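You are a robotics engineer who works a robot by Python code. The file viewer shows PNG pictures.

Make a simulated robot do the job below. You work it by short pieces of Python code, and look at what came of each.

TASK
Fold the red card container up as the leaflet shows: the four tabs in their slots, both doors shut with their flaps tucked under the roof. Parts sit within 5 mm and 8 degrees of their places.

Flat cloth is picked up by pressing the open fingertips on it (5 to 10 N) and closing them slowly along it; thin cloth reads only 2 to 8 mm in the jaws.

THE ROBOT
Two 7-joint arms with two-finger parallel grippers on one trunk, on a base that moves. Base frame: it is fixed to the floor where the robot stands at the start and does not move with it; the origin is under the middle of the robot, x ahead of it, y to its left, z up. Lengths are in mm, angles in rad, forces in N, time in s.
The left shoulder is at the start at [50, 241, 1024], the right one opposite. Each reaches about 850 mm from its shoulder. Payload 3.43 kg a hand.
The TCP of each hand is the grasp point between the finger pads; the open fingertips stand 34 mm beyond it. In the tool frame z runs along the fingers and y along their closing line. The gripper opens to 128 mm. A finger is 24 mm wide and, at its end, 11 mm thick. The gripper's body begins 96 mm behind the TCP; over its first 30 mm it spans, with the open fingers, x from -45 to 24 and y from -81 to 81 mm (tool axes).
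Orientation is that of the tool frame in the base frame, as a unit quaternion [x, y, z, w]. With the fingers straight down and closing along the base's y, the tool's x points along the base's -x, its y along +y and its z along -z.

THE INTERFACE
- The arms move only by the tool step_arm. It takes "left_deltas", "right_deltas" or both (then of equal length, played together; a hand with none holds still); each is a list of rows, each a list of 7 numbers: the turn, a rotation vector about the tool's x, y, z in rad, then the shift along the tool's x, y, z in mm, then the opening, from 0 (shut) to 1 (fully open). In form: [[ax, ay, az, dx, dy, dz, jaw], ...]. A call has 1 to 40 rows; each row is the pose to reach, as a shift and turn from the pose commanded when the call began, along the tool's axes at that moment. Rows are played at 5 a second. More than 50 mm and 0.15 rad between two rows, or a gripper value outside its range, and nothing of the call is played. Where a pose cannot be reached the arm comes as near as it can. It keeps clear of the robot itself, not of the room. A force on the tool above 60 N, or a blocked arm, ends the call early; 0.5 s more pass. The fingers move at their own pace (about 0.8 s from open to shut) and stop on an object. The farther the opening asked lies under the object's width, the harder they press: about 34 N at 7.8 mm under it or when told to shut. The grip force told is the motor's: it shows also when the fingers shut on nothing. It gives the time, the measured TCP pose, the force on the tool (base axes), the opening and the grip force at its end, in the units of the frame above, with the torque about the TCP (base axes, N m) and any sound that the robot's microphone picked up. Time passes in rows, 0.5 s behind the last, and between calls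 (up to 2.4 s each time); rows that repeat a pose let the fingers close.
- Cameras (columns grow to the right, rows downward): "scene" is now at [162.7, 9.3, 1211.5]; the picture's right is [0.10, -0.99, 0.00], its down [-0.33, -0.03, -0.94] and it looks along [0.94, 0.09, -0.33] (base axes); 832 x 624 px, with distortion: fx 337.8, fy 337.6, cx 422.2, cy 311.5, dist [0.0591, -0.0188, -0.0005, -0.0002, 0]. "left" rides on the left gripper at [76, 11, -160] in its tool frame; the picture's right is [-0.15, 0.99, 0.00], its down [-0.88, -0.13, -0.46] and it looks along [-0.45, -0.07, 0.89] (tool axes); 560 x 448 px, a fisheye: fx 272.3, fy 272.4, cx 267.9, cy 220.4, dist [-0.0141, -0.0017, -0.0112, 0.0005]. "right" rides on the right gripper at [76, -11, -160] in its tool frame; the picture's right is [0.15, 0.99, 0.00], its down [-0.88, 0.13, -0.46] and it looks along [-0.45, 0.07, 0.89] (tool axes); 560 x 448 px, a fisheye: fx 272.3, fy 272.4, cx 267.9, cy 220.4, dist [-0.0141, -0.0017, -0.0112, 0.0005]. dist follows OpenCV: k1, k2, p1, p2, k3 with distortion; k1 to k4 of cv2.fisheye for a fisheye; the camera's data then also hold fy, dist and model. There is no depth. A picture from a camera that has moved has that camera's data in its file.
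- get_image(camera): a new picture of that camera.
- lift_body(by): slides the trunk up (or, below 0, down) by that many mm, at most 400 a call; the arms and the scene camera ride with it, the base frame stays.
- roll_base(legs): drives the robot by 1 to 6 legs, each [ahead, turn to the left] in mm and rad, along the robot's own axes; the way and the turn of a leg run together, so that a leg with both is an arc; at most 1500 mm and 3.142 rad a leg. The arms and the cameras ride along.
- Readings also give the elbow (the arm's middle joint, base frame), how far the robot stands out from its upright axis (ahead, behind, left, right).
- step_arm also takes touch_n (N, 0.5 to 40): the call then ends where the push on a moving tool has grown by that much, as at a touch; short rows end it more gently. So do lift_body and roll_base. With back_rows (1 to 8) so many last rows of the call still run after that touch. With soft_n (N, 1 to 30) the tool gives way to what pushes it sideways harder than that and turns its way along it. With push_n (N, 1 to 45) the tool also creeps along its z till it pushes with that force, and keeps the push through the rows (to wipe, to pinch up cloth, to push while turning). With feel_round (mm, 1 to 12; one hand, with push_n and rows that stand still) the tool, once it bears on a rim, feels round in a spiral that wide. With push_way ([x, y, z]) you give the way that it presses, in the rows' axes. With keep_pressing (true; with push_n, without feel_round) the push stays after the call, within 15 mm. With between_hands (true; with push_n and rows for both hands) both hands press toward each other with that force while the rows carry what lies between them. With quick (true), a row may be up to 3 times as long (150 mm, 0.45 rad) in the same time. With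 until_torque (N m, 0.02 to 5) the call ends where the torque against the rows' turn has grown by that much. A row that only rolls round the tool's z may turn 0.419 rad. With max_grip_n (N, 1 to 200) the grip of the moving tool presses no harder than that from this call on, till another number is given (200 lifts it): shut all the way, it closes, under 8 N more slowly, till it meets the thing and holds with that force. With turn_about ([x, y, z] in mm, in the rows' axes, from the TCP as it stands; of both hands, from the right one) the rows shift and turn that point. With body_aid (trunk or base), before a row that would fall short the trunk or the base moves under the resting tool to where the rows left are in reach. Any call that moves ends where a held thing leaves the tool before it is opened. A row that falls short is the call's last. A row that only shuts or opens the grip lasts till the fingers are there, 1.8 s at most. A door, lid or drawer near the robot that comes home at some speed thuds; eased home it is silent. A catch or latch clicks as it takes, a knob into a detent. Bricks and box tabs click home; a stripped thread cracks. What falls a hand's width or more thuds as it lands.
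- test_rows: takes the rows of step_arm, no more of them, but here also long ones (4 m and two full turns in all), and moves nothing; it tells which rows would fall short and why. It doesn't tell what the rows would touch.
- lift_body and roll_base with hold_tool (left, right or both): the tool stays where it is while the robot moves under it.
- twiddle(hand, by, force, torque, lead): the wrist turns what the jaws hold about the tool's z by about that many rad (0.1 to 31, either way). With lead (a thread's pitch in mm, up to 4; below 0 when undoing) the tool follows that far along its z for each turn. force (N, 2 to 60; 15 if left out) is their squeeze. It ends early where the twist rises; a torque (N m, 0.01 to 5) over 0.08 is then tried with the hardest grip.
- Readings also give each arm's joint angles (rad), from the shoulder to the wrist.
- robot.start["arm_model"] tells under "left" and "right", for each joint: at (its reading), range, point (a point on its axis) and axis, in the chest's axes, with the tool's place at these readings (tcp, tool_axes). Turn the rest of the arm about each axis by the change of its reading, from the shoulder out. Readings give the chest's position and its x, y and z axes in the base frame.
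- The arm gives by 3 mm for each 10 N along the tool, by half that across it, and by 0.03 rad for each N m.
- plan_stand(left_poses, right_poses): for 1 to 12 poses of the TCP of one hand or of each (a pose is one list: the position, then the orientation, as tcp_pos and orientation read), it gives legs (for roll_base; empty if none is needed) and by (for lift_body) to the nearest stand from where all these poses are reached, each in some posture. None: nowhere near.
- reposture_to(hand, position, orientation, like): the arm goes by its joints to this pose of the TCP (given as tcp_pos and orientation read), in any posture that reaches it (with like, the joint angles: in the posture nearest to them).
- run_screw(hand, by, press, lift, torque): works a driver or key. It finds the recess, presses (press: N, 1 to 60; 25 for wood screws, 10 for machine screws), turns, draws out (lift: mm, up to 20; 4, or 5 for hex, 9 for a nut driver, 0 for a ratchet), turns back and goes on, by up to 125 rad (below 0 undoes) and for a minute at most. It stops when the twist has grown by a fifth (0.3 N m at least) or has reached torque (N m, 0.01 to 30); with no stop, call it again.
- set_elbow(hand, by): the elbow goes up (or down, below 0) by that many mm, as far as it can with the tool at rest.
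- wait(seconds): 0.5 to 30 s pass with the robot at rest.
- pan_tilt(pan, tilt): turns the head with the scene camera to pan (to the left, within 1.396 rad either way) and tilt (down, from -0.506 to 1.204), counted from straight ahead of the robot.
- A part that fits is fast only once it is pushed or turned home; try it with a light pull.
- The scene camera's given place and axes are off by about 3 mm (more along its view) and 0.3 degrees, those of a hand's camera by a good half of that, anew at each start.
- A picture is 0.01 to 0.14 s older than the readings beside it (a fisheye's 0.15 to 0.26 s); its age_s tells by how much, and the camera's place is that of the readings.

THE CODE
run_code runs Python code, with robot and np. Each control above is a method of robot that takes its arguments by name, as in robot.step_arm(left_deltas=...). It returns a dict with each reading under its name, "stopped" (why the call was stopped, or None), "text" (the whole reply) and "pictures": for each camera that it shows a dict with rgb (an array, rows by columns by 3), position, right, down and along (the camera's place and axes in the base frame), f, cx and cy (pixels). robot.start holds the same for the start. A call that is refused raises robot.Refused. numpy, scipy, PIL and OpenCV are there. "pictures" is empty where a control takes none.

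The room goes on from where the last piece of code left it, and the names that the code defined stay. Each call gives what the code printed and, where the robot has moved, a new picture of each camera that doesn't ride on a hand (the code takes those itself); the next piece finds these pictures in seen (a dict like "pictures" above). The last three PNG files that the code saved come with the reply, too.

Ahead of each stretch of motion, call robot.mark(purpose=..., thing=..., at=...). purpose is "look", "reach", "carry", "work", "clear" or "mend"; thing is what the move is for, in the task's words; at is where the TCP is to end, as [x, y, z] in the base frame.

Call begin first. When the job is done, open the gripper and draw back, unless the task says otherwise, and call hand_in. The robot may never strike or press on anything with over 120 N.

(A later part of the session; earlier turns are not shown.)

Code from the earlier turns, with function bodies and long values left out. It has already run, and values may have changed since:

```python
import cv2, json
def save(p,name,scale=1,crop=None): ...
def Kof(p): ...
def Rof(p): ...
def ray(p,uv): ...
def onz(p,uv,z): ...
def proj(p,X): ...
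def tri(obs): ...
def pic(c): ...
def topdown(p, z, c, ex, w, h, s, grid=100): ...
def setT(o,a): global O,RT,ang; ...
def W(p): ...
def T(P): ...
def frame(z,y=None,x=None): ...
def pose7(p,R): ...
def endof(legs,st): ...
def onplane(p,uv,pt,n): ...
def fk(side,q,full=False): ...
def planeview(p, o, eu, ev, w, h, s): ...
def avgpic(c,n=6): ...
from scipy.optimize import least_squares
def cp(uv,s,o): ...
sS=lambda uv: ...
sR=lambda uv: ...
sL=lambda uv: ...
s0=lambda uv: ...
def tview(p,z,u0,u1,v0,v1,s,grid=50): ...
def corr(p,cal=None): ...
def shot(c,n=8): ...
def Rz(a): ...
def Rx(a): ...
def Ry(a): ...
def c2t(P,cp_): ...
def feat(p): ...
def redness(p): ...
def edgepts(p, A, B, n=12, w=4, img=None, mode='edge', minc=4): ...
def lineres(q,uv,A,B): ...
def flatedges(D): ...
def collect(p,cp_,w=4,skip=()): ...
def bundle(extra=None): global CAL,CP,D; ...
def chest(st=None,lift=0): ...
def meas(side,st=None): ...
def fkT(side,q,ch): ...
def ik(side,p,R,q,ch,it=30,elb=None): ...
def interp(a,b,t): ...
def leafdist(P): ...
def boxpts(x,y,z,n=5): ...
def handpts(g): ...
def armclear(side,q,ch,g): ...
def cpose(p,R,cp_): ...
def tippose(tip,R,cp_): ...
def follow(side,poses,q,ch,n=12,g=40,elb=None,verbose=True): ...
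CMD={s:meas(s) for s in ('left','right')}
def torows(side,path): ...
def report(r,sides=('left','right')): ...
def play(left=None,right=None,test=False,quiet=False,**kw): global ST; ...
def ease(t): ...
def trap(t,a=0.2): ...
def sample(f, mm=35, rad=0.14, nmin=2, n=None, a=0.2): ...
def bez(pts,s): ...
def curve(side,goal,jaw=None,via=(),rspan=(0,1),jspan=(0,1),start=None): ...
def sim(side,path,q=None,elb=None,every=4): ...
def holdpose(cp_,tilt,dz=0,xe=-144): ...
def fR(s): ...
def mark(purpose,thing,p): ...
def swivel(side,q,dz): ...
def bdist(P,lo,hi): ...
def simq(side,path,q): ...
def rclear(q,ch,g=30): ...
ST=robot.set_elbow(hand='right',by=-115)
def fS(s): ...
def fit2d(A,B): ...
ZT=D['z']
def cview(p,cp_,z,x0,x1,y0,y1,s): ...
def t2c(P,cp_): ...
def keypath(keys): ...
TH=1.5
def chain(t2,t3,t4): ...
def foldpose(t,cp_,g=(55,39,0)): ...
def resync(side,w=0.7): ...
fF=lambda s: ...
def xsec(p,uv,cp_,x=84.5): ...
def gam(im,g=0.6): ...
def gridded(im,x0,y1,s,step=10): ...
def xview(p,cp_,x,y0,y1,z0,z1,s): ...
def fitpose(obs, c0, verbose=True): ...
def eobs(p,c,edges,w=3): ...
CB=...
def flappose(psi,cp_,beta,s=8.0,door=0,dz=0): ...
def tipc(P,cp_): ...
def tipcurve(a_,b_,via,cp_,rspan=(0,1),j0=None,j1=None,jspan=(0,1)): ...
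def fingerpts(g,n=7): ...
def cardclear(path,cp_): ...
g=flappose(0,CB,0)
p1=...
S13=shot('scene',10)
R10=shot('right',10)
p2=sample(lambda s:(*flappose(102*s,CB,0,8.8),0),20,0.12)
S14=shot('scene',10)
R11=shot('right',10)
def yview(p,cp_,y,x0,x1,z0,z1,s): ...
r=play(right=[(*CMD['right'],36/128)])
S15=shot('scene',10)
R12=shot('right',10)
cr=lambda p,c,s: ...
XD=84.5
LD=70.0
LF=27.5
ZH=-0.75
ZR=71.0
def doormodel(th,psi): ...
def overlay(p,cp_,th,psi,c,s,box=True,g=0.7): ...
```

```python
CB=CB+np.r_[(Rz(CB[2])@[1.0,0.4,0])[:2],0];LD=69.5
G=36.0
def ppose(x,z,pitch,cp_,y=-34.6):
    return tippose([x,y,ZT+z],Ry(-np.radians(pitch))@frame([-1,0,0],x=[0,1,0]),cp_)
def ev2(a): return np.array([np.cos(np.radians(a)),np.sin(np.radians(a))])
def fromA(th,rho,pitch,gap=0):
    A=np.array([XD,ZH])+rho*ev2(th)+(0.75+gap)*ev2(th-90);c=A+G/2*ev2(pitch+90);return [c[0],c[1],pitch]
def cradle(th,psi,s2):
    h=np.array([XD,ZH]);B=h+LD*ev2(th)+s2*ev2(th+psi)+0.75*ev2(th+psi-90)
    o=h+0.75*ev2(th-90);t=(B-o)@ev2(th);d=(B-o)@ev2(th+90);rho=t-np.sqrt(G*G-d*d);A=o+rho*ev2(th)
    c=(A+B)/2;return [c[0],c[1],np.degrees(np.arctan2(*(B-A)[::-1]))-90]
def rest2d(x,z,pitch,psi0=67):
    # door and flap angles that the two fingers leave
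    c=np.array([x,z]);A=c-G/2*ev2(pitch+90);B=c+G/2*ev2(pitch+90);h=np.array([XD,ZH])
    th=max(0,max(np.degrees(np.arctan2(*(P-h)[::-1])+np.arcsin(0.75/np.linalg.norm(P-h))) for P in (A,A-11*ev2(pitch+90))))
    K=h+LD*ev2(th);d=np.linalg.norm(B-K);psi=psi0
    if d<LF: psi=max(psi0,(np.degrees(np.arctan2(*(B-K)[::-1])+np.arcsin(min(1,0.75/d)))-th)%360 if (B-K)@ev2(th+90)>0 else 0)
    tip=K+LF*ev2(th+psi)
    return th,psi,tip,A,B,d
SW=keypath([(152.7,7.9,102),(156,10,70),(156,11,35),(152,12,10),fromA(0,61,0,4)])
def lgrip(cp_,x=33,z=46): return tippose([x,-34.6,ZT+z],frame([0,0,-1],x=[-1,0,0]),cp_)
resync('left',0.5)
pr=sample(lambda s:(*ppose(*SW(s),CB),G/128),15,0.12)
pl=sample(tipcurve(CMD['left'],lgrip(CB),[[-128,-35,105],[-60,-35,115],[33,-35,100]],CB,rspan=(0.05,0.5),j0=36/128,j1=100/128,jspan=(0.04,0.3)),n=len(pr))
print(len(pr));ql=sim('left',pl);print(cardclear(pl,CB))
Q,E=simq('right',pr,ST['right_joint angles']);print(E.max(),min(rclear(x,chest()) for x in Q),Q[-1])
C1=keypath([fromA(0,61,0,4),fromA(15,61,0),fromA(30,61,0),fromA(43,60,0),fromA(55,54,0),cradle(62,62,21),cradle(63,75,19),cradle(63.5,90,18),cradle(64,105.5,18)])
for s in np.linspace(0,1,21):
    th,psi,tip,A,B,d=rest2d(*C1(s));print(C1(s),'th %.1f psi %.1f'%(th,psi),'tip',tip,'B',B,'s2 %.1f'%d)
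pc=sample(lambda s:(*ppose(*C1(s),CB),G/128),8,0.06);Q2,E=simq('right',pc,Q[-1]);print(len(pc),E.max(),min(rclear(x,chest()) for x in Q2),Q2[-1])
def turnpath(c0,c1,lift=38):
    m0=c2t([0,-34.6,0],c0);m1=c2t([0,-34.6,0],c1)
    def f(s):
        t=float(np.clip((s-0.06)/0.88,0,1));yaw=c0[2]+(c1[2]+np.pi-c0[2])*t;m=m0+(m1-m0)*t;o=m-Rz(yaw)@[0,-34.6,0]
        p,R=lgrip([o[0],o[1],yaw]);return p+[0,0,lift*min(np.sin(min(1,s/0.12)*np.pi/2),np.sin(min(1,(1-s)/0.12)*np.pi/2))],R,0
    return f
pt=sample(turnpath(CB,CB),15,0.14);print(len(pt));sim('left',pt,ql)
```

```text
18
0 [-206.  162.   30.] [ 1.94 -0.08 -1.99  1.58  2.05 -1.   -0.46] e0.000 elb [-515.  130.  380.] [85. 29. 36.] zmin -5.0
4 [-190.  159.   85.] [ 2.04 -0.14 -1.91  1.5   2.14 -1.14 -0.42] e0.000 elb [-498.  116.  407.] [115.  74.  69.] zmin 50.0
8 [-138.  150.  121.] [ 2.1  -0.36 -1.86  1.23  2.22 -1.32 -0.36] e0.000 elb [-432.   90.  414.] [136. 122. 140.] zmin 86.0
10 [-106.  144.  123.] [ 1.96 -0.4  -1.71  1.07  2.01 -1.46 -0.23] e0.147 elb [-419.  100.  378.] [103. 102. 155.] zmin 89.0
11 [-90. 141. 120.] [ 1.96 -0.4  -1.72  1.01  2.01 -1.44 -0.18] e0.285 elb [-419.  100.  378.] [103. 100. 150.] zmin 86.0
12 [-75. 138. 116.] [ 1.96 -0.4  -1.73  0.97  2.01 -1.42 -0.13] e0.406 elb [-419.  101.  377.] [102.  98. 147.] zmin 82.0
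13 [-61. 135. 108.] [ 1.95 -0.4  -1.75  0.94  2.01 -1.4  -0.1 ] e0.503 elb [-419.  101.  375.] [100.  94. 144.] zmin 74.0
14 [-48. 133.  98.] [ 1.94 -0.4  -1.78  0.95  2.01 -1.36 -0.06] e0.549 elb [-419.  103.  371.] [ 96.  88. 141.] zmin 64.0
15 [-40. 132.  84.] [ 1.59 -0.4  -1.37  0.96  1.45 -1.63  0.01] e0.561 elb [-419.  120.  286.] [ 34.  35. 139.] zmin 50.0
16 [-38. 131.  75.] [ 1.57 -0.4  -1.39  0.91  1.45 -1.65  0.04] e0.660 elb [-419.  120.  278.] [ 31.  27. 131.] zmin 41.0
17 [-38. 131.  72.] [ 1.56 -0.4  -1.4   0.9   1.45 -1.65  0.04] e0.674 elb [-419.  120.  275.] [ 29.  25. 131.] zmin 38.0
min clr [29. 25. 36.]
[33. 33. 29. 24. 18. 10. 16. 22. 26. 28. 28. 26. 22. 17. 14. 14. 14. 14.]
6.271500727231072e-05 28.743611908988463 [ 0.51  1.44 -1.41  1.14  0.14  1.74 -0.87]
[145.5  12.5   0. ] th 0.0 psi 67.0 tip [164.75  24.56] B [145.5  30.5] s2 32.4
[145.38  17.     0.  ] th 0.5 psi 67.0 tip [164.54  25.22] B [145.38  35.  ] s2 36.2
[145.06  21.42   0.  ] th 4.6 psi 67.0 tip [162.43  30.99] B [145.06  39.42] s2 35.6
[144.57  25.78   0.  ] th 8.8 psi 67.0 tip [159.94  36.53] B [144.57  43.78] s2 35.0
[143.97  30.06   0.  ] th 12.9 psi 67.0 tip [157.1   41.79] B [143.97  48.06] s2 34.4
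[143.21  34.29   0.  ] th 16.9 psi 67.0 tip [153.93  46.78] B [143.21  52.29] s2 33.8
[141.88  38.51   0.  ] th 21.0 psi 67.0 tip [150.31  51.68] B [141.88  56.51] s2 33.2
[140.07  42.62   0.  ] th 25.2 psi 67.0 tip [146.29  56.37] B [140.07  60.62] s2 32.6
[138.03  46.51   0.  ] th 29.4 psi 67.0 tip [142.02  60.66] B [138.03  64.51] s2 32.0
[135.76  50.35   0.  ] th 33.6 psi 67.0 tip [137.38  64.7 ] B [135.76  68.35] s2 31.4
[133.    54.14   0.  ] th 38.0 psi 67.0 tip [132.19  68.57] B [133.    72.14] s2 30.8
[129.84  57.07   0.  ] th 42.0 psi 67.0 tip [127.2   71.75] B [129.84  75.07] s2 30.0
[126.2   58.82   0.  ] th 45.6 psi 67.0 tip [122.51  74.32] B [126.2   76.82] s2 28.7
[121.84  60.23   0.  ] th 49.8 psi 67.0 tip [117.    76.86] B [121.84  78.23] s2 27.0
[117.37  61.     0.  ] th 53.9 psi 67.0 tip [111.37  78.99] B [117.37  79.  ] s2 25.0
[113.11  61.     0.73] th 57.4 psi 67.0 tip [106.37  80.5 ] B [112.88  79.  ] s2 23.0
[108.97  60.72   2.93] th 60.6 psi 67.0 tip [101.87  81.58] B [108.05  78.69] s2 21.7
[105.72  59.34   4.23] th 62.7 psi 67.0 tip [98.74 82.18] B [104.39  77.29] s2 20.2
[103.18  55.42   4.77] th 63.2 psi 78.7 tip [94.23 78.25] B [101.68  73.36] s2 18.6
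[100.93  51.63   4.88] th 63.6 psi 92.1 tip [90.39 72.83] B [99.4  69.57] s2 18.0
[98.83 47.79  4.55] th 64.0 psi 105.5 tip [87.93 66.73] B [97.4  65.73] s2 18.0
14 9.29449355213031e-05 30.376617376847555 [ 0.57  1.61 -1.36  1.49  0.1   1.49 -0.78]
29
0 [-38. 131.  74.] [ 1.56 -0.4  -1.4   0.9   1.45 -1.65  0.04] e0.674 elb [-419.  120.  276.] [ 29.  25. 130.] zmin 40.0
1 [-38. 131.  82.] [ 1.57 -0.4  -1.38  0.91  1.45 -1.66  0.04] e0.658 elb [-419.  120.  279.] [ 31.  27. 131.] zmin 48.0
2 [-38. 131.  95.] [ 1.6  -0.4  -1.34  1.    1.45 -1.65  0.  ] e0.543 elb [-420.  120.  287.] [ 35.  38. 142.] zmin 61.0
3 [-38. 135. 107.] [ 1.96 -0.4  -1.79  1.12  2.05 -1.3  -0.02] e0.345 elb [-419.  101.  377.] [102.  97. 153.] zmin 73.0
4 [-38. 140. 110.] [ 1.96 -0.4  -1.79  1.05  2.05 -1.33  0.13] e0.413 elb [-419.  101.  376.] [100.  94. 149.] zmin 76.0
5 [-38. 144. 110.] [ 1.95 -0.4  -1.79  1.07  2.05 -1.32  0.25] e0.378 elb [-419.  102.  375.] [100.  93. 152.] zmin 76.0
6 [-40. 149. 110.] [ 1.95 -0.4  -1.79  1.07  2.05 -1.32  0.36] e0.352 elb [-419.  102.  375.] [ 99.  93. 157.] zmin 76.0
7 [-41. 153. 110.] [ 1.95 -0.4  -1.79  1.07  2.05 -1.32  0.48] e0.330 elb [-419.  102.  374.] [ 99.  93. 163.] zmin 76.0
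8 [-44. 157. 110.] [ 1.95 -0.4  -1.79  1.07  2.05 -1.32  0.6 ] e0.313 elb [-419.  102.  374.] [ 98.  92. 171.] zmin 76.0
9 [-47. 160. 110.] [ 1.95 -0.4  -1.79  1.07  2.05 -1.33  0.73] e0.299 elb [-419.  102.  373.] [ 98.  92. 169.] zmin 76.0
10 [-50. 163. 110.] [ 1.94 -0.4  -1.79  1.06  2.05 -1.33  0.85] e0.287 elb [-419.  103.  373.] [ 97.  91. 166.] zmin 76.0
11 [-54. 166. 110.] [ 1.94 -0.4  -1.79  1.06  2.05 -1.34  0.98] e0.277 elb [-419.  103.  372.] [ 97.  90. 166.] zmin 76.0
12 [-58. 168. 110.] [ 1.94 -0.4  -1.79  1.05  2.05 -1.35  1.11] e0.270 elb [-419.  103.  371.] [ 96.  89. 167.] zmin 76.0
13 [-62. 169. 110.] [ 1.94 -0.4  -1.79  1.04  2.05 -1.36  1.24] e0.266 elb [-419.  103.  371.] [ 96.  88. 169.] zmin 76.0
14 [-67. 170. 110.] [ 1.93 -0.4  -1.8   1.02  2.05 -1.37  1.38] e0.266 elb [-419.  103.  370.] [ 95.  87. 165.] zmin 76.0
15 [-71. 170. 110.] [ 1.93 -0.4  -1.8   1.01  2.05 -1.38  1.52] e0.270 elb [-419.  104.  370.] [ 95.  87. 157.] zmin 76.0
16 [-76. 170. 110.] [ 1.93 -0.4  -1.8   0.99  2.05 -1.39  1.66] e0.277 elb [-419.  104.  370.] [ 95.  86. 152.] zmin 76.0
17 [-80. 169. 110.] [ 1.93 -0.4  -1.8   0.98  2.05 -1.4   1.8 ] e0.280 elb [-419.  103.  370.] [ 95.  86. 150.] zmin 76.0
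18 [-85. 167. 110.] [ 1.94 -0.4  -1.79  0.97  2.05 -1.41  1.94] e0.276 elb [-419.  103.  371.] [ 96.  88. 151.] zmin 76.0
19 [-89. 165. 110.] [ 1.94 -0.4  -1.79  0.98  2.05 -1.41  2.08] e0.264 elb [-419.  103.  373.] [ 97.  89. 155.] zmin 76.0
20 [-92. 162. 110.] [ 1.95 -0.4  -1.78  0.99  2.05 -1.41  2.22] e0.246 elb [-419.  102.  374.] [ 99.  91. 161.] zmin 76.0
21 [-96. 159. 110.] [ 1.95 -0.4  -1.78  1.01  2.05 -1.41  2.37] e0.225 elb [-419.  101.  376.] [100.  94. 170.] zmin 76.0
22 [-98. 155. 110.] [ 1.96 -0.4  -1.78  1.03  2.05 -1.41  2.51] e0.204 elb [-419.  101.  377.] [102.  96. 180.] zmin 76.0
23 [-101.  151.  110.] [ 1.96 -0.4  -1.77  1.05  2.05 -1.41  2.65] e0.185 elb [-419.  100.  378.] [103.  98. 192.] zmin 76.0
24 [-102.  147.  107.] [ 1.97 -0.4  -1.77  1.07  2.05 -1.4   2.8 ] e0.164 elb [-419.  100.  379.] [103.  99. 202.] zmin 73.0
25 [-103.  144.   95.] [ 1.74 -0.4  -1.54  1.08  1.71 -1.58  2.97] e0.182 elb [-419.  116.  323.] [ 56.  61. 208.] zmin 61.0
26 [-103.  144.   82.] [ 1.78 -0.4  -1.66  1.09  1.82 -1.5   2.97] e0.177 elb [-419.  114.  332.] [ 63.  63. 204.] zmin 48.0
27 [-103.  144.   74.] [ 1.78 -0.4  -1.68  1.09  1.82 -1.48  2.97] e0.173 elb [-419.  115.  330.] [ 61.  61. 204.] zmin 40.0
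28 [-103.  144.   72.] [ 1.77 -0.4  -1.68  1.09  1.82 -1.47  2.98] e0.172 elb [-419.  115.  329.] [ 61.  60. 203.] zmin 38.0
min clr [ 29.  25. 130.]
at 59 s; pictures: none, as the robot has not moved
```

```python
XL=-66
def lgrip(cp_,x=XL,z=46): return tippose([x,-34.6,ZT+z],frame([0,0,-1],x=[-1,0,0]),cp_)
pl=sample(tipcurve(CMD['left'],lgrip(CB),[[-128,-35,45],[-128,-35,62],[-100,-35,56]],CB,rspan=(0.05,0.7),j0=36/128,j1=96/128,jspan=(0.05,0.35)),n=len(pr))
ql=sim('left',pl);print(cardclear(pl,CB),[round(x[2]*128) for x in pl],[round(tipc(x,CB)[0]) for x in pl])
def turnpath(p0,R0_,p1,a_,lift=36):
    def f(s):
        t=float(np.clip((s-0.07)/0.86,0,1))
        return p0+(p1-p0)*t+[0,0,lift*min(np.sin(min(1,s/0.14)*np.pi/2),np.sin(min(1,(1-s)/0.14)*np.pi/2))],Rz(a_*t)@R0_,0
    return f
g=lgrip(CB);pt=sample(turnpath(*g,g[0]+[0,-25,0],np.radians(176)),15,0.14);print(len(pt));sim('left',pt,ql)
play(pl,pr,test=True)
```

```text
0 [-206.  162.   29.] [ 1.94 -0.08 -2.    1.58  2.05 -1.   -0.46] e0.000 elb [-514.  130.  379.] [84. 28. 36.] zmin -7.0
4 [-202.  162.   52.] [ 1.99 -0.1  -1.96  1.56  2.09 -1.06 -0.43] e0.000 elb [-509.  124.  392.] [98. 46. 49.] zmin 16.0
8 [-197.  161.   68.] [ 2.03 -0.14 -1.95  1.52  2.12 -1.12 -0.4 ] e0.000 elb [-496.  118.  403.] [111.  64.  63.] zmin 33.0
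12 [-168.  156.   79.] [ 2.06 -0.3  -1.93  1.36  2.17 -1.23 -0.32] e0.000 elb [-450.  102.  406.] [122.  95. 109.] zmin 45.0
16 [-137.  150.   72.] [ 2.03 -0.4  -1.93  1.24  2.18 -1.25 -0.32] e0.000 elb [-421.   95.  392.] [116. 101. 139.] zmin 38.0
17 [-136.  150.   72.] [ 2.02 -0.4  -1.92  1.23  2.16 -1.26 -0.32] e0.000 elb [-420.   96.  389.] [114. 100. 141.] zmin 38.0
min clr [84. 28. 36.]
[33. 33. 31. 30. 29. 29. 28. 27. 27. 25. 21. 16. 12. 12. 12. 12. 12. 12.] [36, 36, 43, 51, 60, 68, 76, 84, 93, 96, 96, 96, 96, 96, 96, 96, 96, 96] [-132, -132, -131, -130, -130, -129, -128, -127, -125, -122, -116, -108, -99, -90, -81, -73, -68, -66]
29
0 [-136.  150.   74.] [ 2.02 -0.4  -1.92  1.23  2.17 -1.26 -0.32] e0.000 elb [-420.   96.  391.] [115. 101. 141.] zmin 40.0
4 [-136.  148.  108.] [ 2.1  -0.39 -1.89  1.21  2.24 -1.3  -0.1 ] e0.000 elb [-422.   86.  411.] [137. 123. 139.] zmin 74.0
8 [-136.  143.  108.] [ 2.14 -0.4  -1.92  1.23  2.29 -1.27  0.44] e0.000 elb [-420.   80.  419.] [147. 130. 159.] zmin 74.0
12 [-136.  139.  108.] [ 2.15 -0.4  -1.92  1.25  2.3  -1.26  0.99] e0.000 elb [-420.   79.  422.] [150. 133. 155.] zmin 74.0
16 [-136.  134.  108.] [ 2.16 -0.4  -1.92  1.26  2.3  -1.25  1.54] e0.000 elb [-420.   77.  424.] [152. 136. 153.] zmin 74.0
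20 [-136.  130.  108.] [ 2.17 -0.4  -1.92  1.28  2.31 -1.25  2.09] e0.000 elb [-419.   76.  426.] [155. 138. 155.] zmin 74.0
24 [-136.  126.  104.] [ 2.17 -0.4  -1.92  1.29  2.3  -1.24  2.65] e0.000 elb [-419.   76.  426.] [154. 138. 191.] zmin 70.0
28 [-136.  125.   72.] [ 2.06 -0.4  -1.91  1.32  2.18 -1.22  2.82] e0.000 elb [-420.   91.  400.] [125. 113. 191.] zmin 38.0
min clr [115. 101. 139.]
left hand would fall short: row 16, 17, 18 (row 16: the arm would meet the robot's body; short by 4.0 mm and 0.0 rad; no clear posture reaches the last pose from here; it does with the tool turned by [0.0, -0.262, 0.0] rad about the base axes; with body_aid the robot looks for a place from which the rows are in reach)
at 59 s; pictures: scene
```

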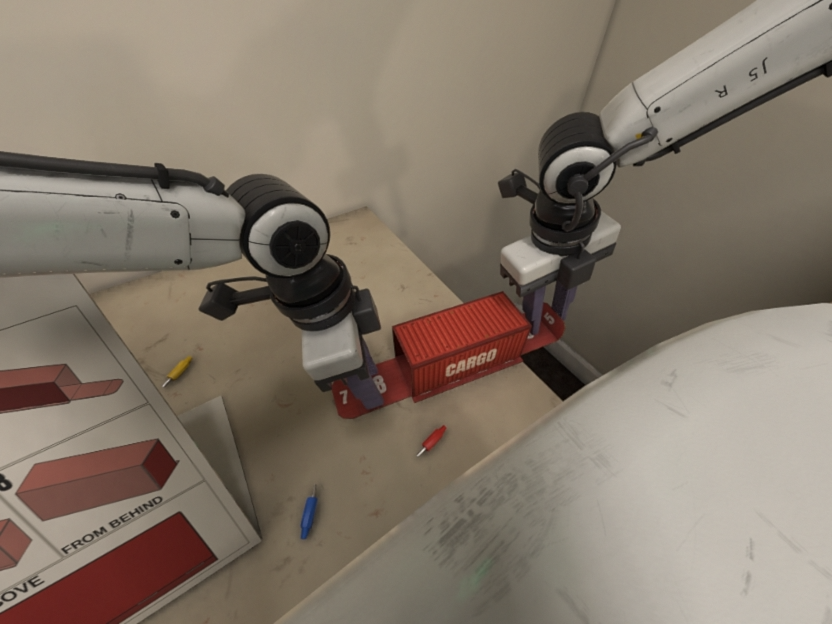

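```python
def lgrip(cp_,x=XL,z=46,lean=6,cam=-1):
    l=np.radians(lean);return tippose([x,-34.6,ZT+z],frame([np.sin(l),0,-np.cos(l)],x=[cam,0,0]),cp_)
pl=sample(tipcurve(CMD['left'],lgrip(CB),[[-128,-35,45],[-128,-35,62],[-100,-35,56]],CB,rspan=(0.05,0.7),j0=36/128,j1=96/128,jspan=(0.07,0.35)),n=len(pr))
def ok(left=None,right=None):
    P={k:v for k,v in (('left',left),('right',right)) if v}
    t=robot.test_rows(**{k+'_deltas':torows(k,v) for k,v in P.items()})['text'];print(t);return t.startswith('every row')
assert ok(pl,pr)
mark('reach','container (left hand) and door 6 (right hand)',pl[-1][0])
r=play(pl,pr)
S16=shot('scene',10);R13=shot('right',10);L10=shot('left',10)
save(overlay(L10,CB,0,67,(140,60,420,300),5),'a.png')
save(overlay(R13,CB,0,67,(170,90,330,290),6),'b.png')
save(overlay(S16,CB,0,67,(330,250,620,430),5),'c.png')
```

```text
every row is in reach
left p [-139.24  148.85   68.2 ] err [-0.15 -1.52 -3.15] rot [-0.26 -0.   -0.2 ] F [ 0.47  0.19 -0.4 ] M [ 0.03 -0.04 -0.03] w 95.8 gf 0.1
     q [1.696, -0.248, -1.597, 1.347, 1.724, -1.438, -0.188] elbow [-463.  135.  311.] [ 34.  38. 122.]
right p [106.17 104.92   4.2 ] err [0.52 0.7  0.17] rot [-0.36  0.04 -0.1 ] F [ 0.17 -0.25 -0.2 ] M [0.01 0.04 0.02] w 35.8 gf 0.2
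     q [0.483, 1.449, -1.379, 1.152, 0.14, 1.74, -0.86] elbow [ 233. -114.  225.] 
stopped None ['time_s: 64.1', "left joints allow a turn about the tool's z of: [2.793, -3.142]", "right joints allow a turn about the tool's z of: [3.84, -2.094]"] chest z 1105.2
at 64 s; pictures: scene, a.png, b.png, c.png
```

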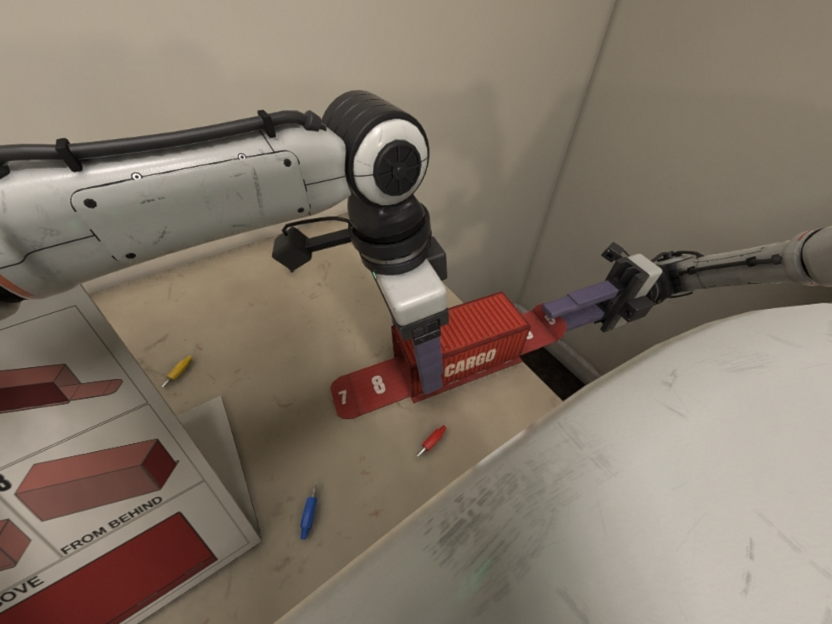

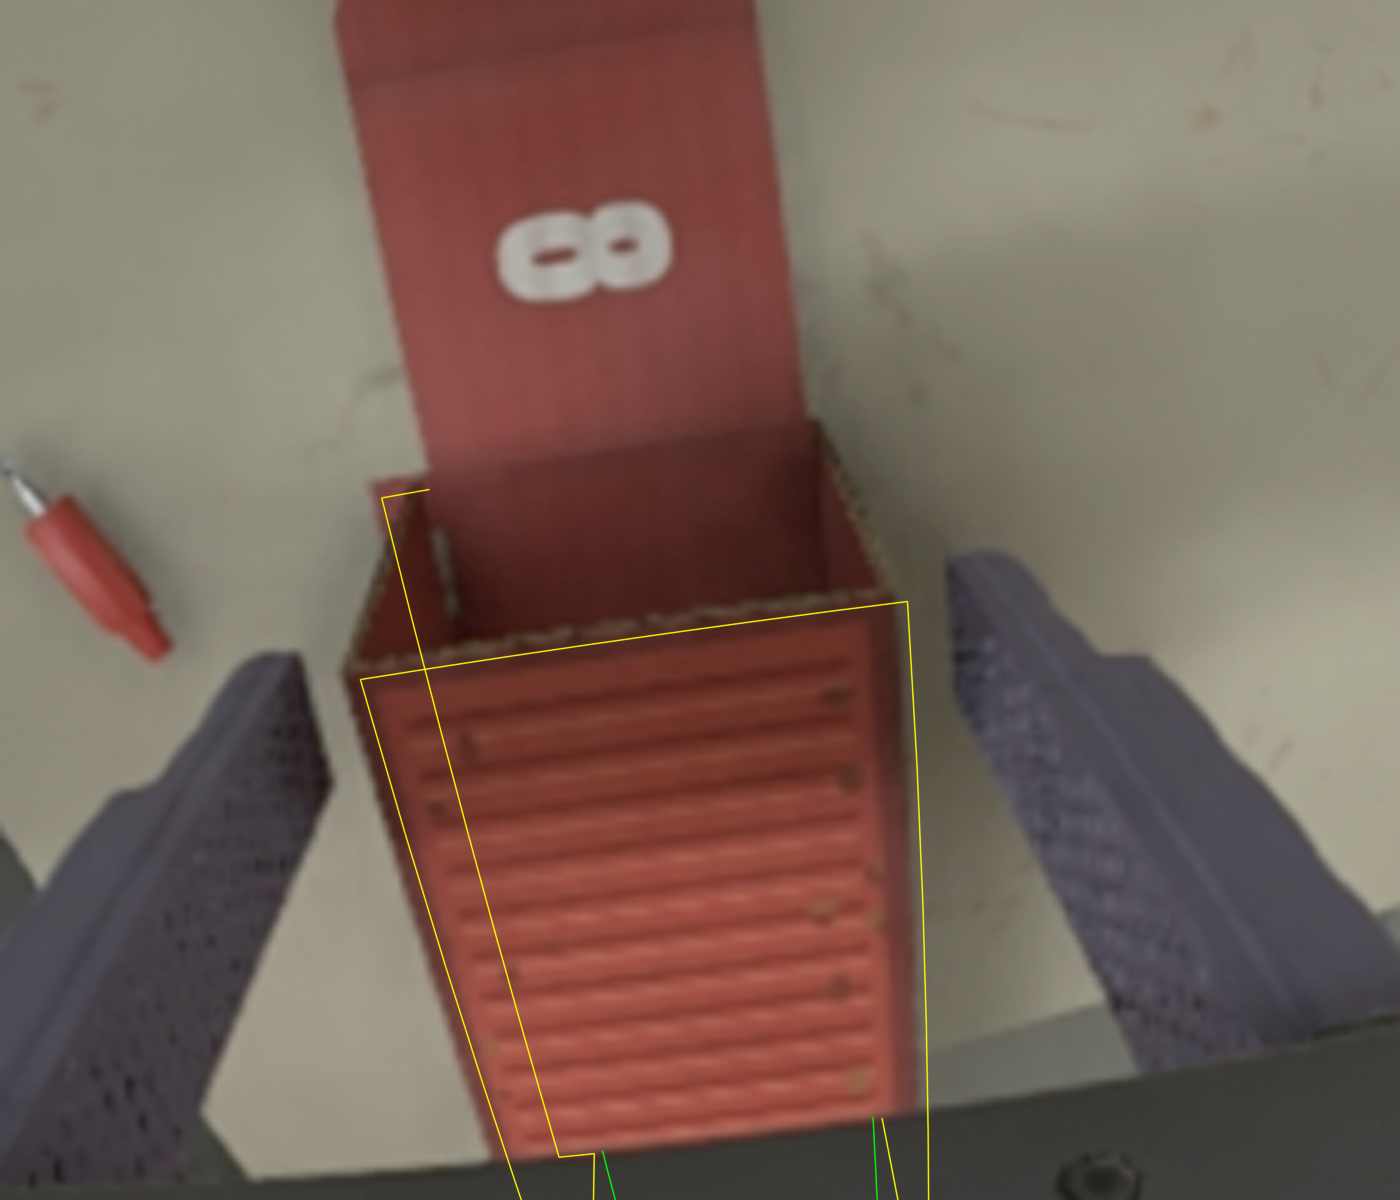

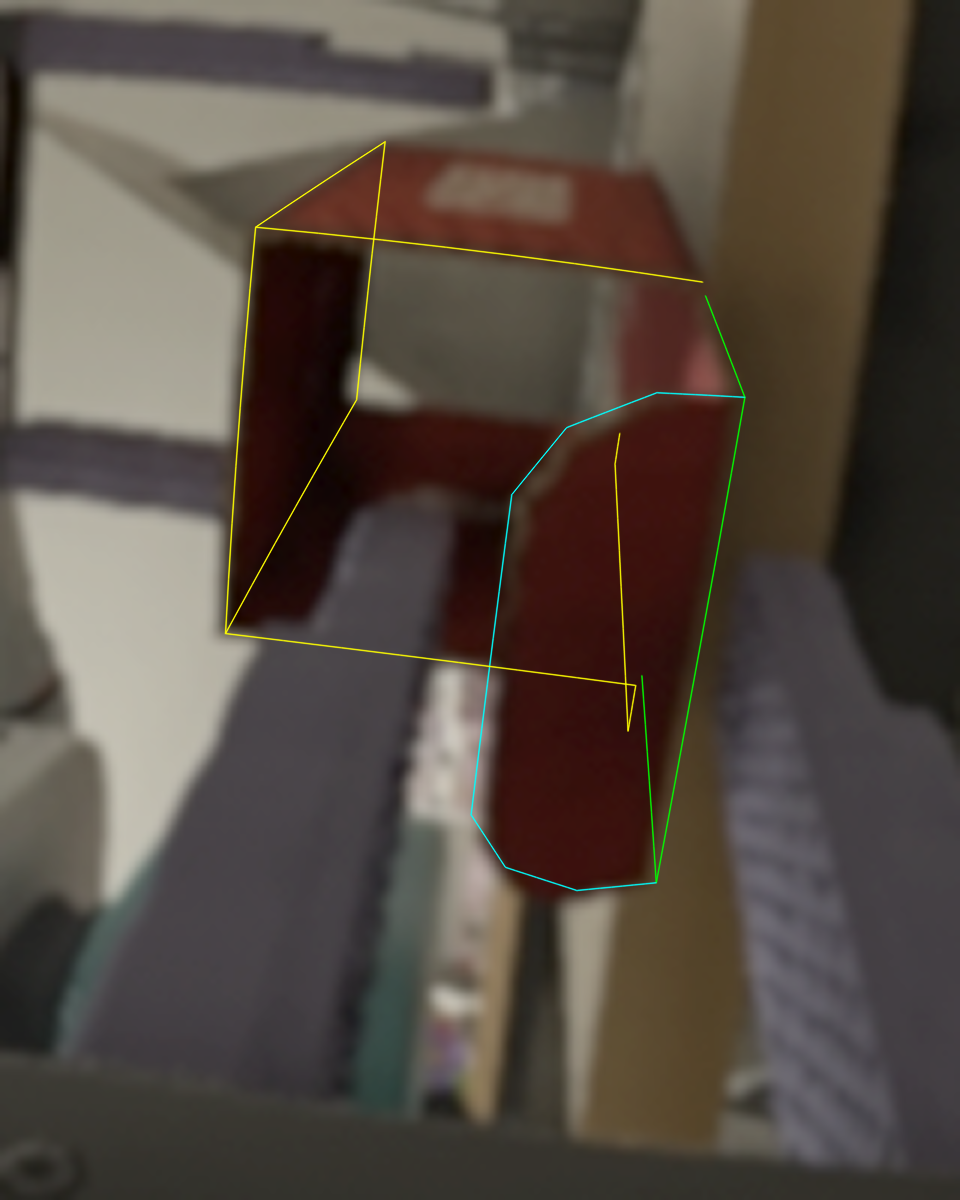

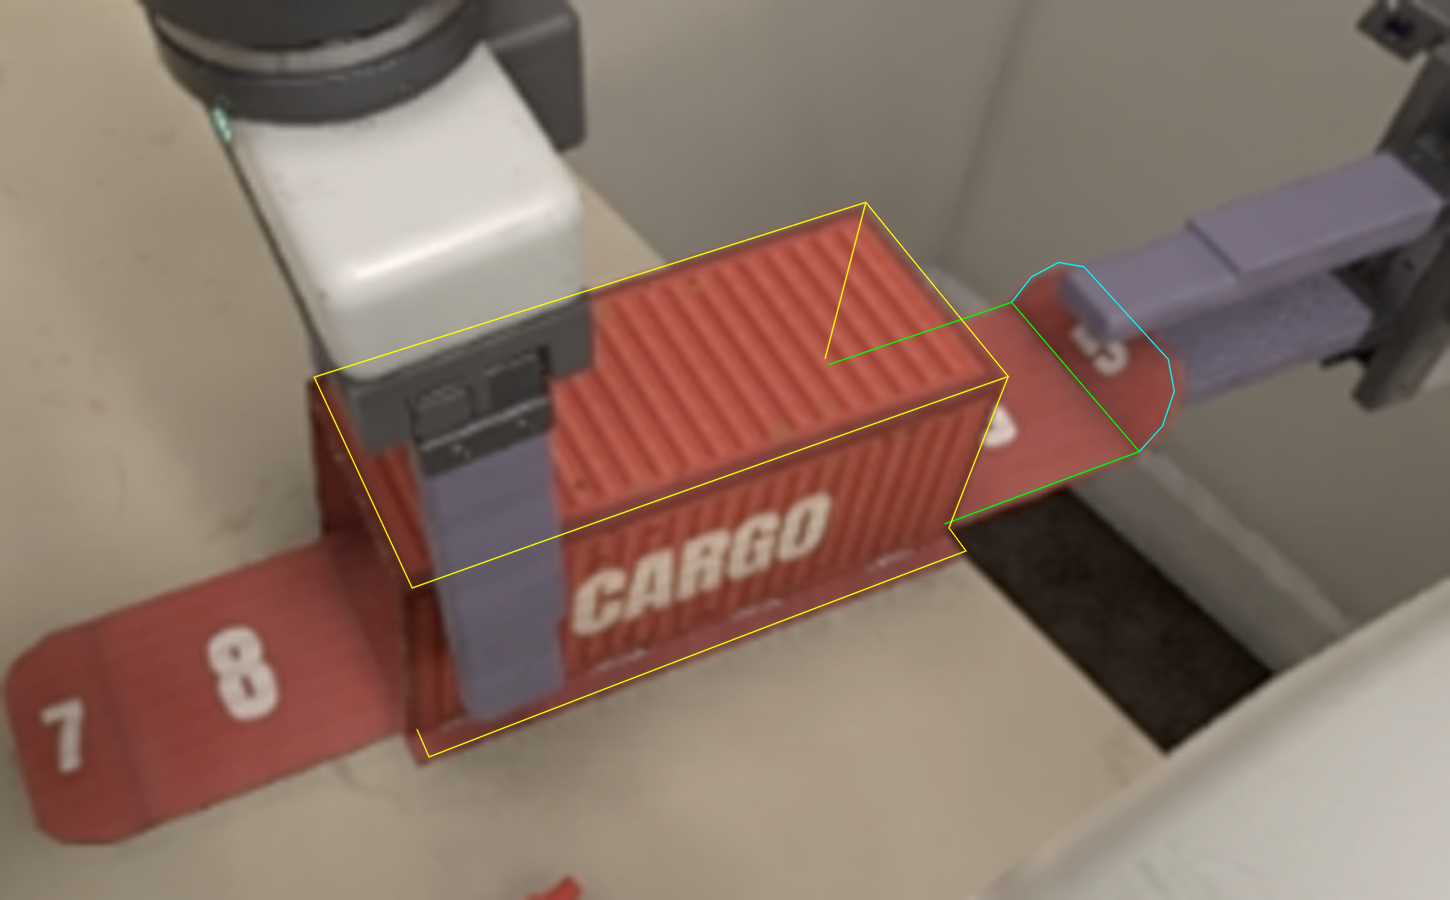

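```python
resync('left',0.9)
mark('reach','container',CMD['left'][0])
r=play(left=[(*CMD['left'],0)],max_grip_n=12)
assert 66<r['left_gripper_width']<75
resync('right',0.5)
C1=keypath([fromA(0,61,0,4),fromA(15,62,0),fromA(30,62,0),fromA(43,61,0),fromA(55,55,0),cradle(61.5,59,22),cradle(62.5,75,19),cradle(63,90,18),cradle(63.5,104,18)])
pc=sample(lambda s:(*ppose(*C1(s),CB),G/128),7,0.06);print(len(pc))
assert ok(right=pc)
mark('work','door 6 and flap 5',pc[-1][0])
r=play(right=pc);report(r,['left'])
def state2d(cp_):
    P=meas('right');t=tipc(P,cp_);z=P[1][:,2]@Rz(cp_[2]);return t[0],t[2],np.degrees(np.arctan2(-z[2],-z[0]))
s_=state2d(CB);m=rest2d(*s_,61);print(s_,m)
S17=shot('scene',12);R14=shot('right',12)
save(np.hstack([overlay(R14,CB,m[0],m[1],(190,90,330,260),6),cr(R14,(190,90,330,260),6)]),'b.png')
save(np.hstack([overlay(S17,CB,m[0],m[1],(490,270,570,370),10),cr(S17,(490,270,570,370),10)]),'c.png')
```

```text
left p [-139.33  148.79   68.2 ] err [-0.1  -0.21 -0.31] rot [-0.03 -0.   -0.02] F [ 0.08  0.42 -0.5 ] M [-0.01  0.   -0.01] w 71.5 gf 10.2
     q [1.696, -0.248, -1.597, 1.347, 1.724, -1.438, -0.188] elbow [-463.  135.  311.] [ 34.  38. 122.]
stopped None ['time_s: 66.7', "left joints allow a turn about the tool's z of: [2.793, -3.142]"] chest z 1105.2
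16
every row is in reach
right p [ 60.33 112.62  42.2 ] err [ 0.04 -0.16  0.03] rot [-0.06 -0.05  0.14] F [ 1.83 -0.22 -1.6 ] M [-0.08 -0.01 -0.02] w 39.3 gf 1.3
     q [0.517, 1.613, -1.316, 1.491, 0.101, 1.497, -0.791] elbow [ 236. -140.  270.] 
stopped None ['time_s: 70.9', "right joints allow a turn about the tool's z of: [3.665, -2.094]"] chest z 1105.2
left p [-139.19  148.76   68.3 ] err [ 0.04 -0.24 -0.21] rot [ 0.11 -0.09 -0.01] F [-1.44  0.72 -0.1 ] M [ 0.01 -0.03 -0.02] w 71.5 gf 9.8
     q [1.696, -0.25, -1.597, 1.346, 1.724, -1.438, -0.187] elbow [-463.  135.  311.] [ 34.  38. 123.]
stopped None ['time_s: 70.9', "right joints allow a turn about the tool's z of: [3.665, -2.094]"] chest z 1105.2
(np.float64(99.50329089748294), np.float64(48.1213593837455), np.float64(4.291324200481095)) (np.float64(63.36057213700337), np.float64(103.98654319298734), array([88.83, 67.4 ]), array([100.85,  30.17]), array([98.16, 66.07]), np.float64(18.12522216566819))
at 71 s; pictures: scene, b.png, c.png
```

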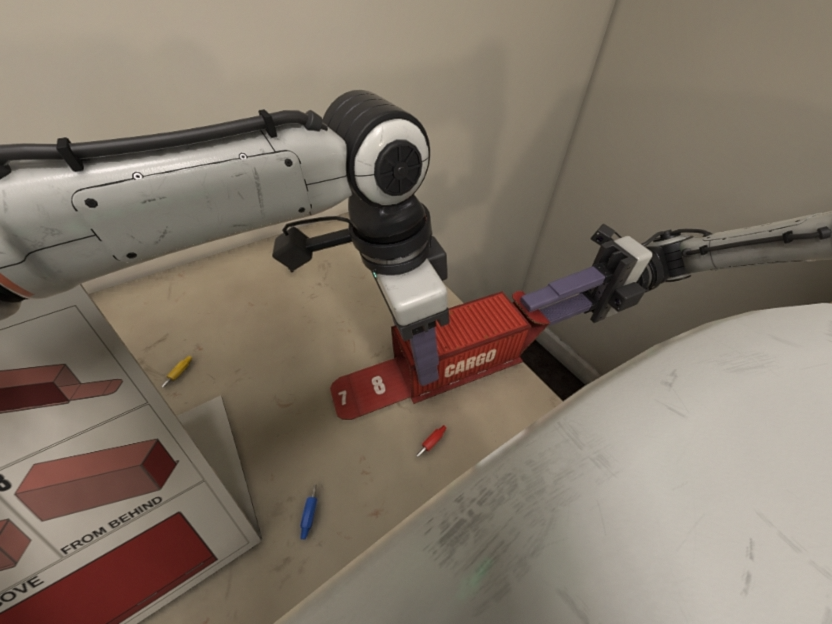

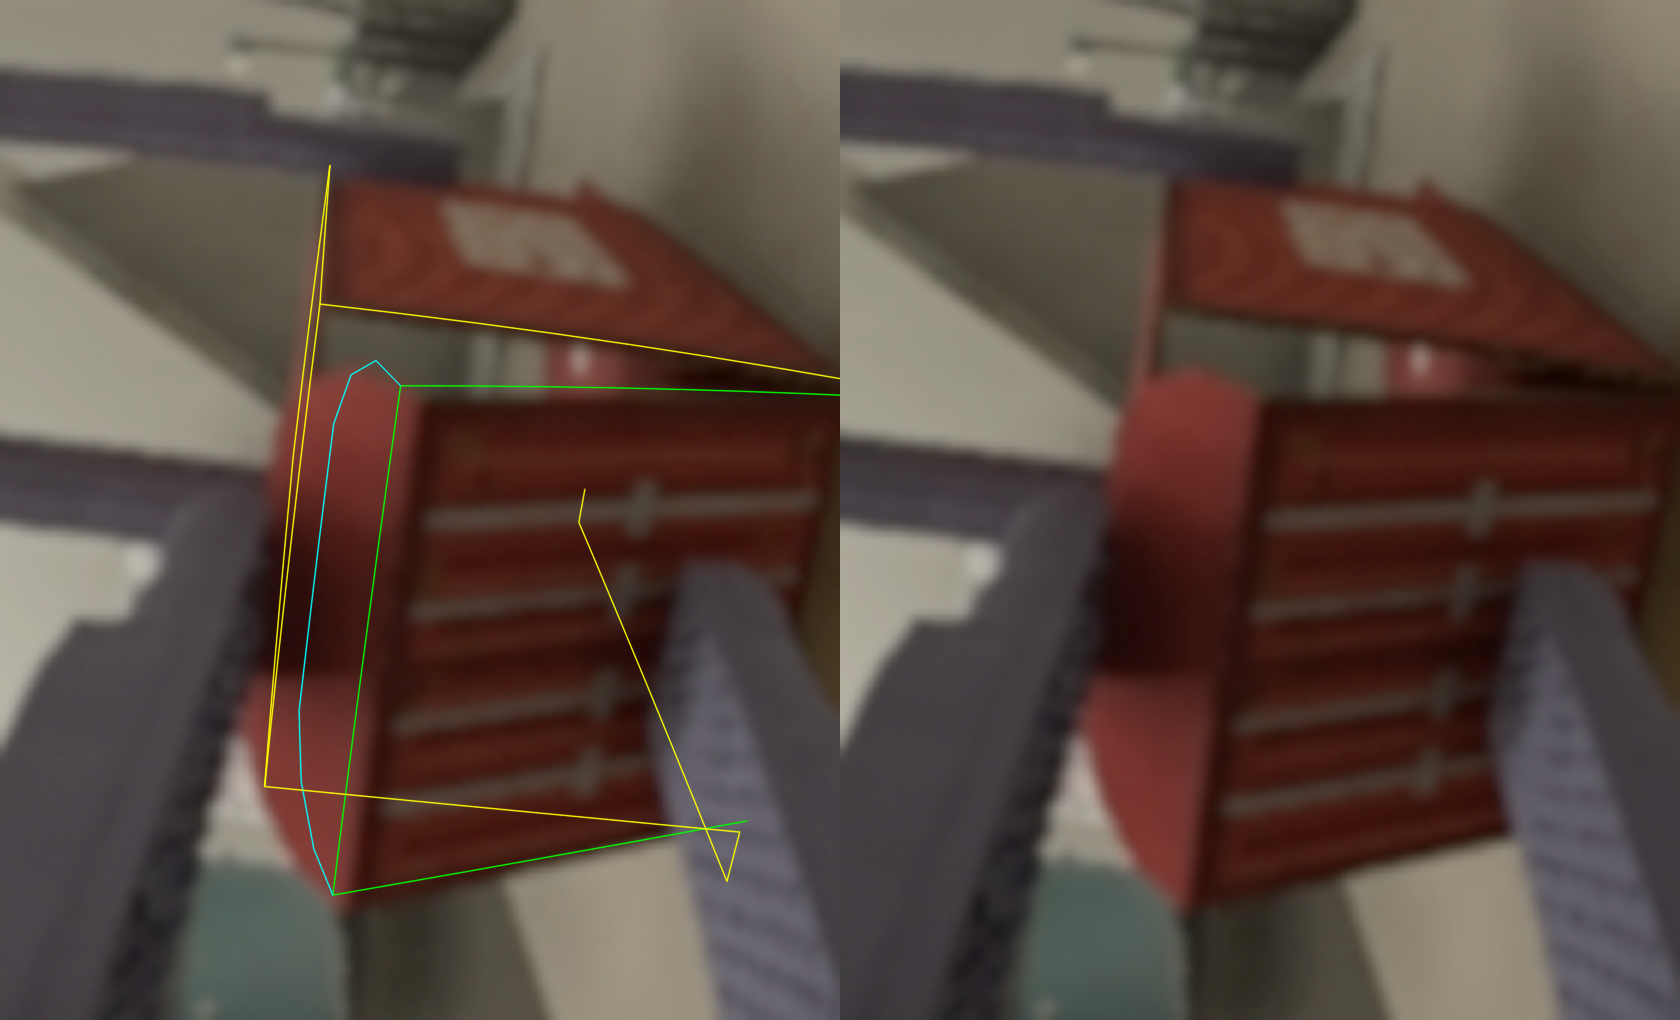

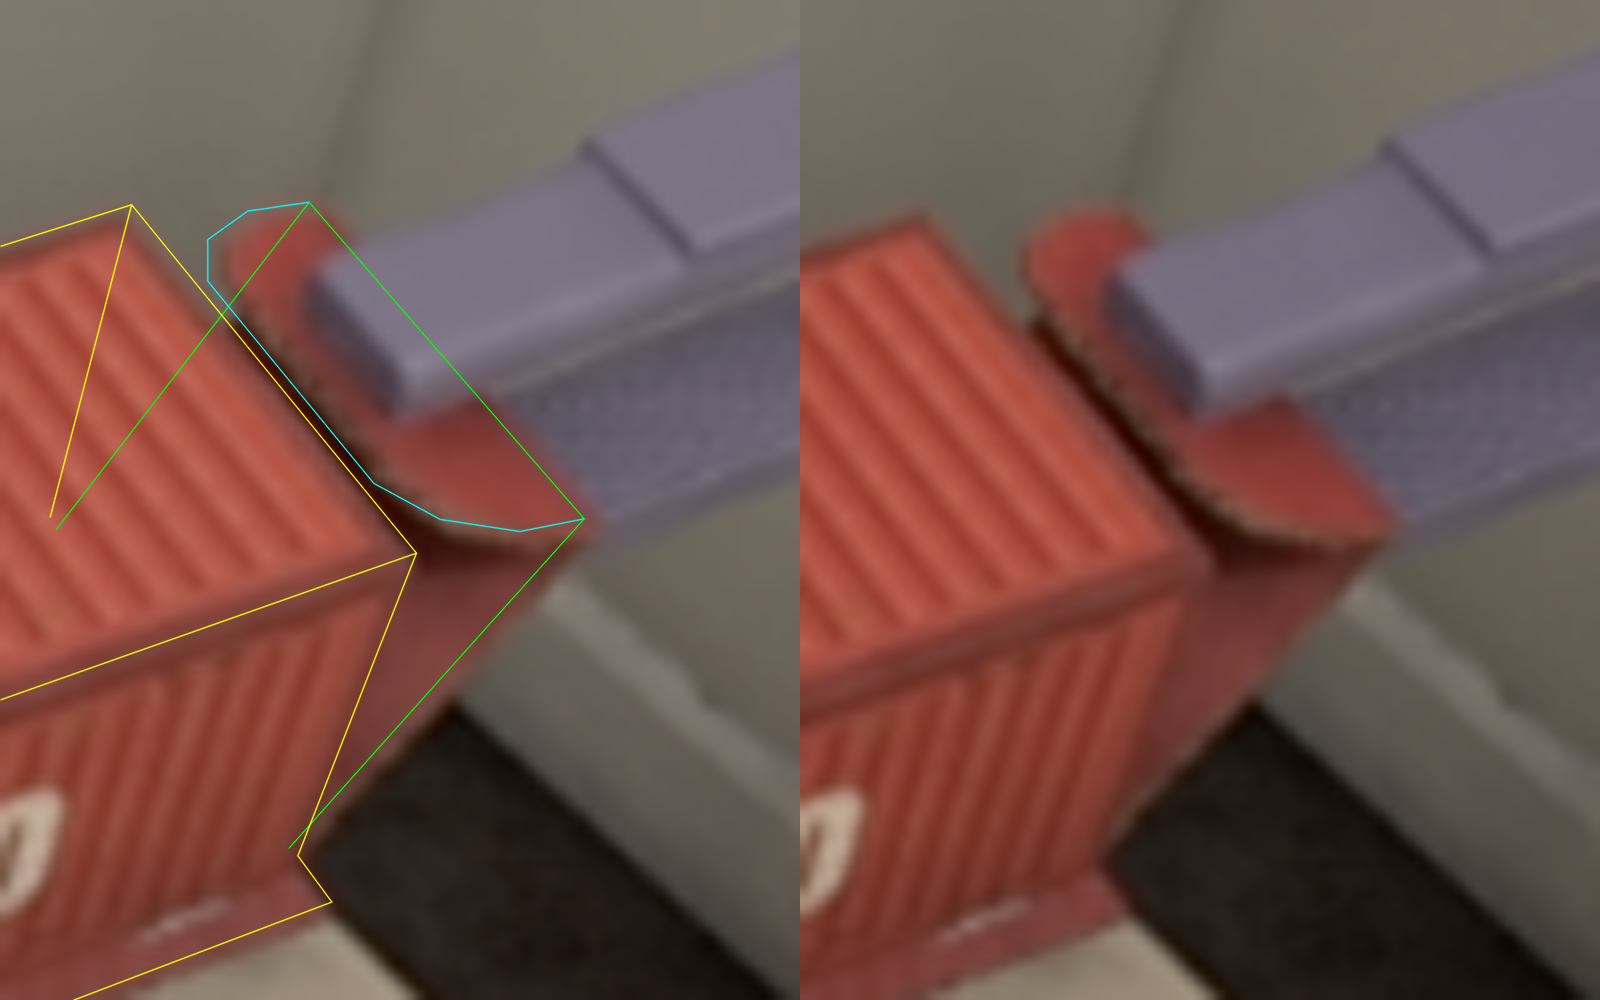

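```python
def modeledges(th,psi):
    d,f=doormodel(th,psi);n=np.array([ev2(th+psi-90)[0],0,ev2(th+psi-90)[1]])*0.75
    E=dict(roofend=([XD,0.5,ZR],[XD,-69.6,ZR]),w2end=([XD,0.5,0],[XD,0.5,ZR]),w4end=([XD,-69.6,0],[XD,-69.6,ZR]),
      roof2=([XD,0.9,ZR+.4],[-XD,0.9,ZR+.4]),roof4=([XD,-70,ZR+.4],[-XD,-70,ZR+.4]),roofL=([-XD,0.5,ZR],[-XD,-69.6,ZR]),lip=([XD,-78.3,0],[-XD,-78.3,0]),lipend=([XD,-78.3,0],[XD,-70,0]),
      dfar=(d[0],d[1]),dnear=(d[3],d[2]),K=(d[1],d[2]),tip=(f[3],f[4]),tiptop=(f[3]+n,f[4]+n))
    return {k:(np.array(a_,float)+[0,0,ZT],np.array(b_,float)+[0,0,ZT]) for k,(a_,b_) in E.items()}
def fitdoor(obs,c0,th,psi):
    def res(x):
        c=x[:3]*[1,1,.01];E=modeledges(x[3],x[4]);r=[]
        for i,(p,ob) in enumerate(obs):
            q=corr(p);q['position']=q['position']+x[5+3*i:8+3*i]
            for k,uv in ob.items(): r+=list(lineres(q,uv,c2t(E[k][0],c),c2t(E[k][1],c))/0.5)
        return np.r_[r,x[5:]/1.0,(x[2]-c0[2]*100)/0.7]
    s=least_squares(res,np.r_[c0*[1,1,100],th,psi,np.zeros(3*len(obs))],loss='soft_l1');c=s.x[:3]*[1,1,.01]
    print('shift',t2c([c[0],c[1],0],c0),'yaw',np.degrees(c[2]).round(2),'th,psi',s.x[3:5],'cams',s.x[5:],'res',s.fun.round(1))
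    print('tip',doormodel(*s.x[3:5])[1][3]);return c,s.x[3],s.x[4]
rr=lambda *uv:cp(np.array(uv)-[840,0],6,(190,90));ss=lambda *uv:cp(np.array(uv)-[800,0],10,(490,270))
c,th,psi=fitdoor([(R14,dict(roofend=rr((1161,312),(1153,372)),w2end=rr((1170,310),(1620,375)),dfar=rr((1262,403),(1500,400)),dnear=rr((1195,908),(1500,835)),K=rr((1258,410),(1194,900)),tiptop=rr((1110,465),(1082,715)))),
 (S17,dict(roofend=ss((928,216),(1200,550)),roof2=ss((805,248),(918,213)),tip=ss((1040,308),(1185,484)),K=ss((1130,214),(1392,520)),dnear=ss((1388,540),(1125,830)),lip=ss((900,1000),(1125,920)),lipend=ss((1105,870),(1128,912))))],CB,61,93)
save(np.hstack([overlay(R14,c,th,psi,(190,90,330,260),6),cr(R14,(190,90,330,260),6)]),'b.png')
L11=shot('left',10);save(overlay(L11,c,None,None,(140,60,420,300),4),'a.png')
G=39.3;s_=state2d(c);print(s_,rest2d(*s_,61))
```

```text
shift [-1.91 -1.4   0.  ] yaw -10.79 th,psi [60.24 87.43] cams [ 0.04 -0.39  0.33 -0.04  0.39 -0.11] res [-0.1  0.   0.5 -0.2 -0.4 -0.4 -0.1  1.5 -0.5 -1.7  0.5  1.1  0.2 -0.   0.4  0.2  9.9 10.2 -1.  -0.6 -0.4  1.3  0.2 -0.7  1.4  0.3  0.  -0.4  0.3
 -0.   0.4 -0.1 -0.3]
tip [ 95.76 -14.1   74.29]
(np.float64(101.48486141328969), np.float64(48.1213593837455), np.float64(4.2913546997226035)) (np.float64(59.01533525316613), np.float64(99.25565635169305), array([94.73, 69.01]), array([102.96,  28.53]), array([100.01,  67.72]), np.float64(22.126371967110746))
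at 71 s; pictures: b.png, a.png
```

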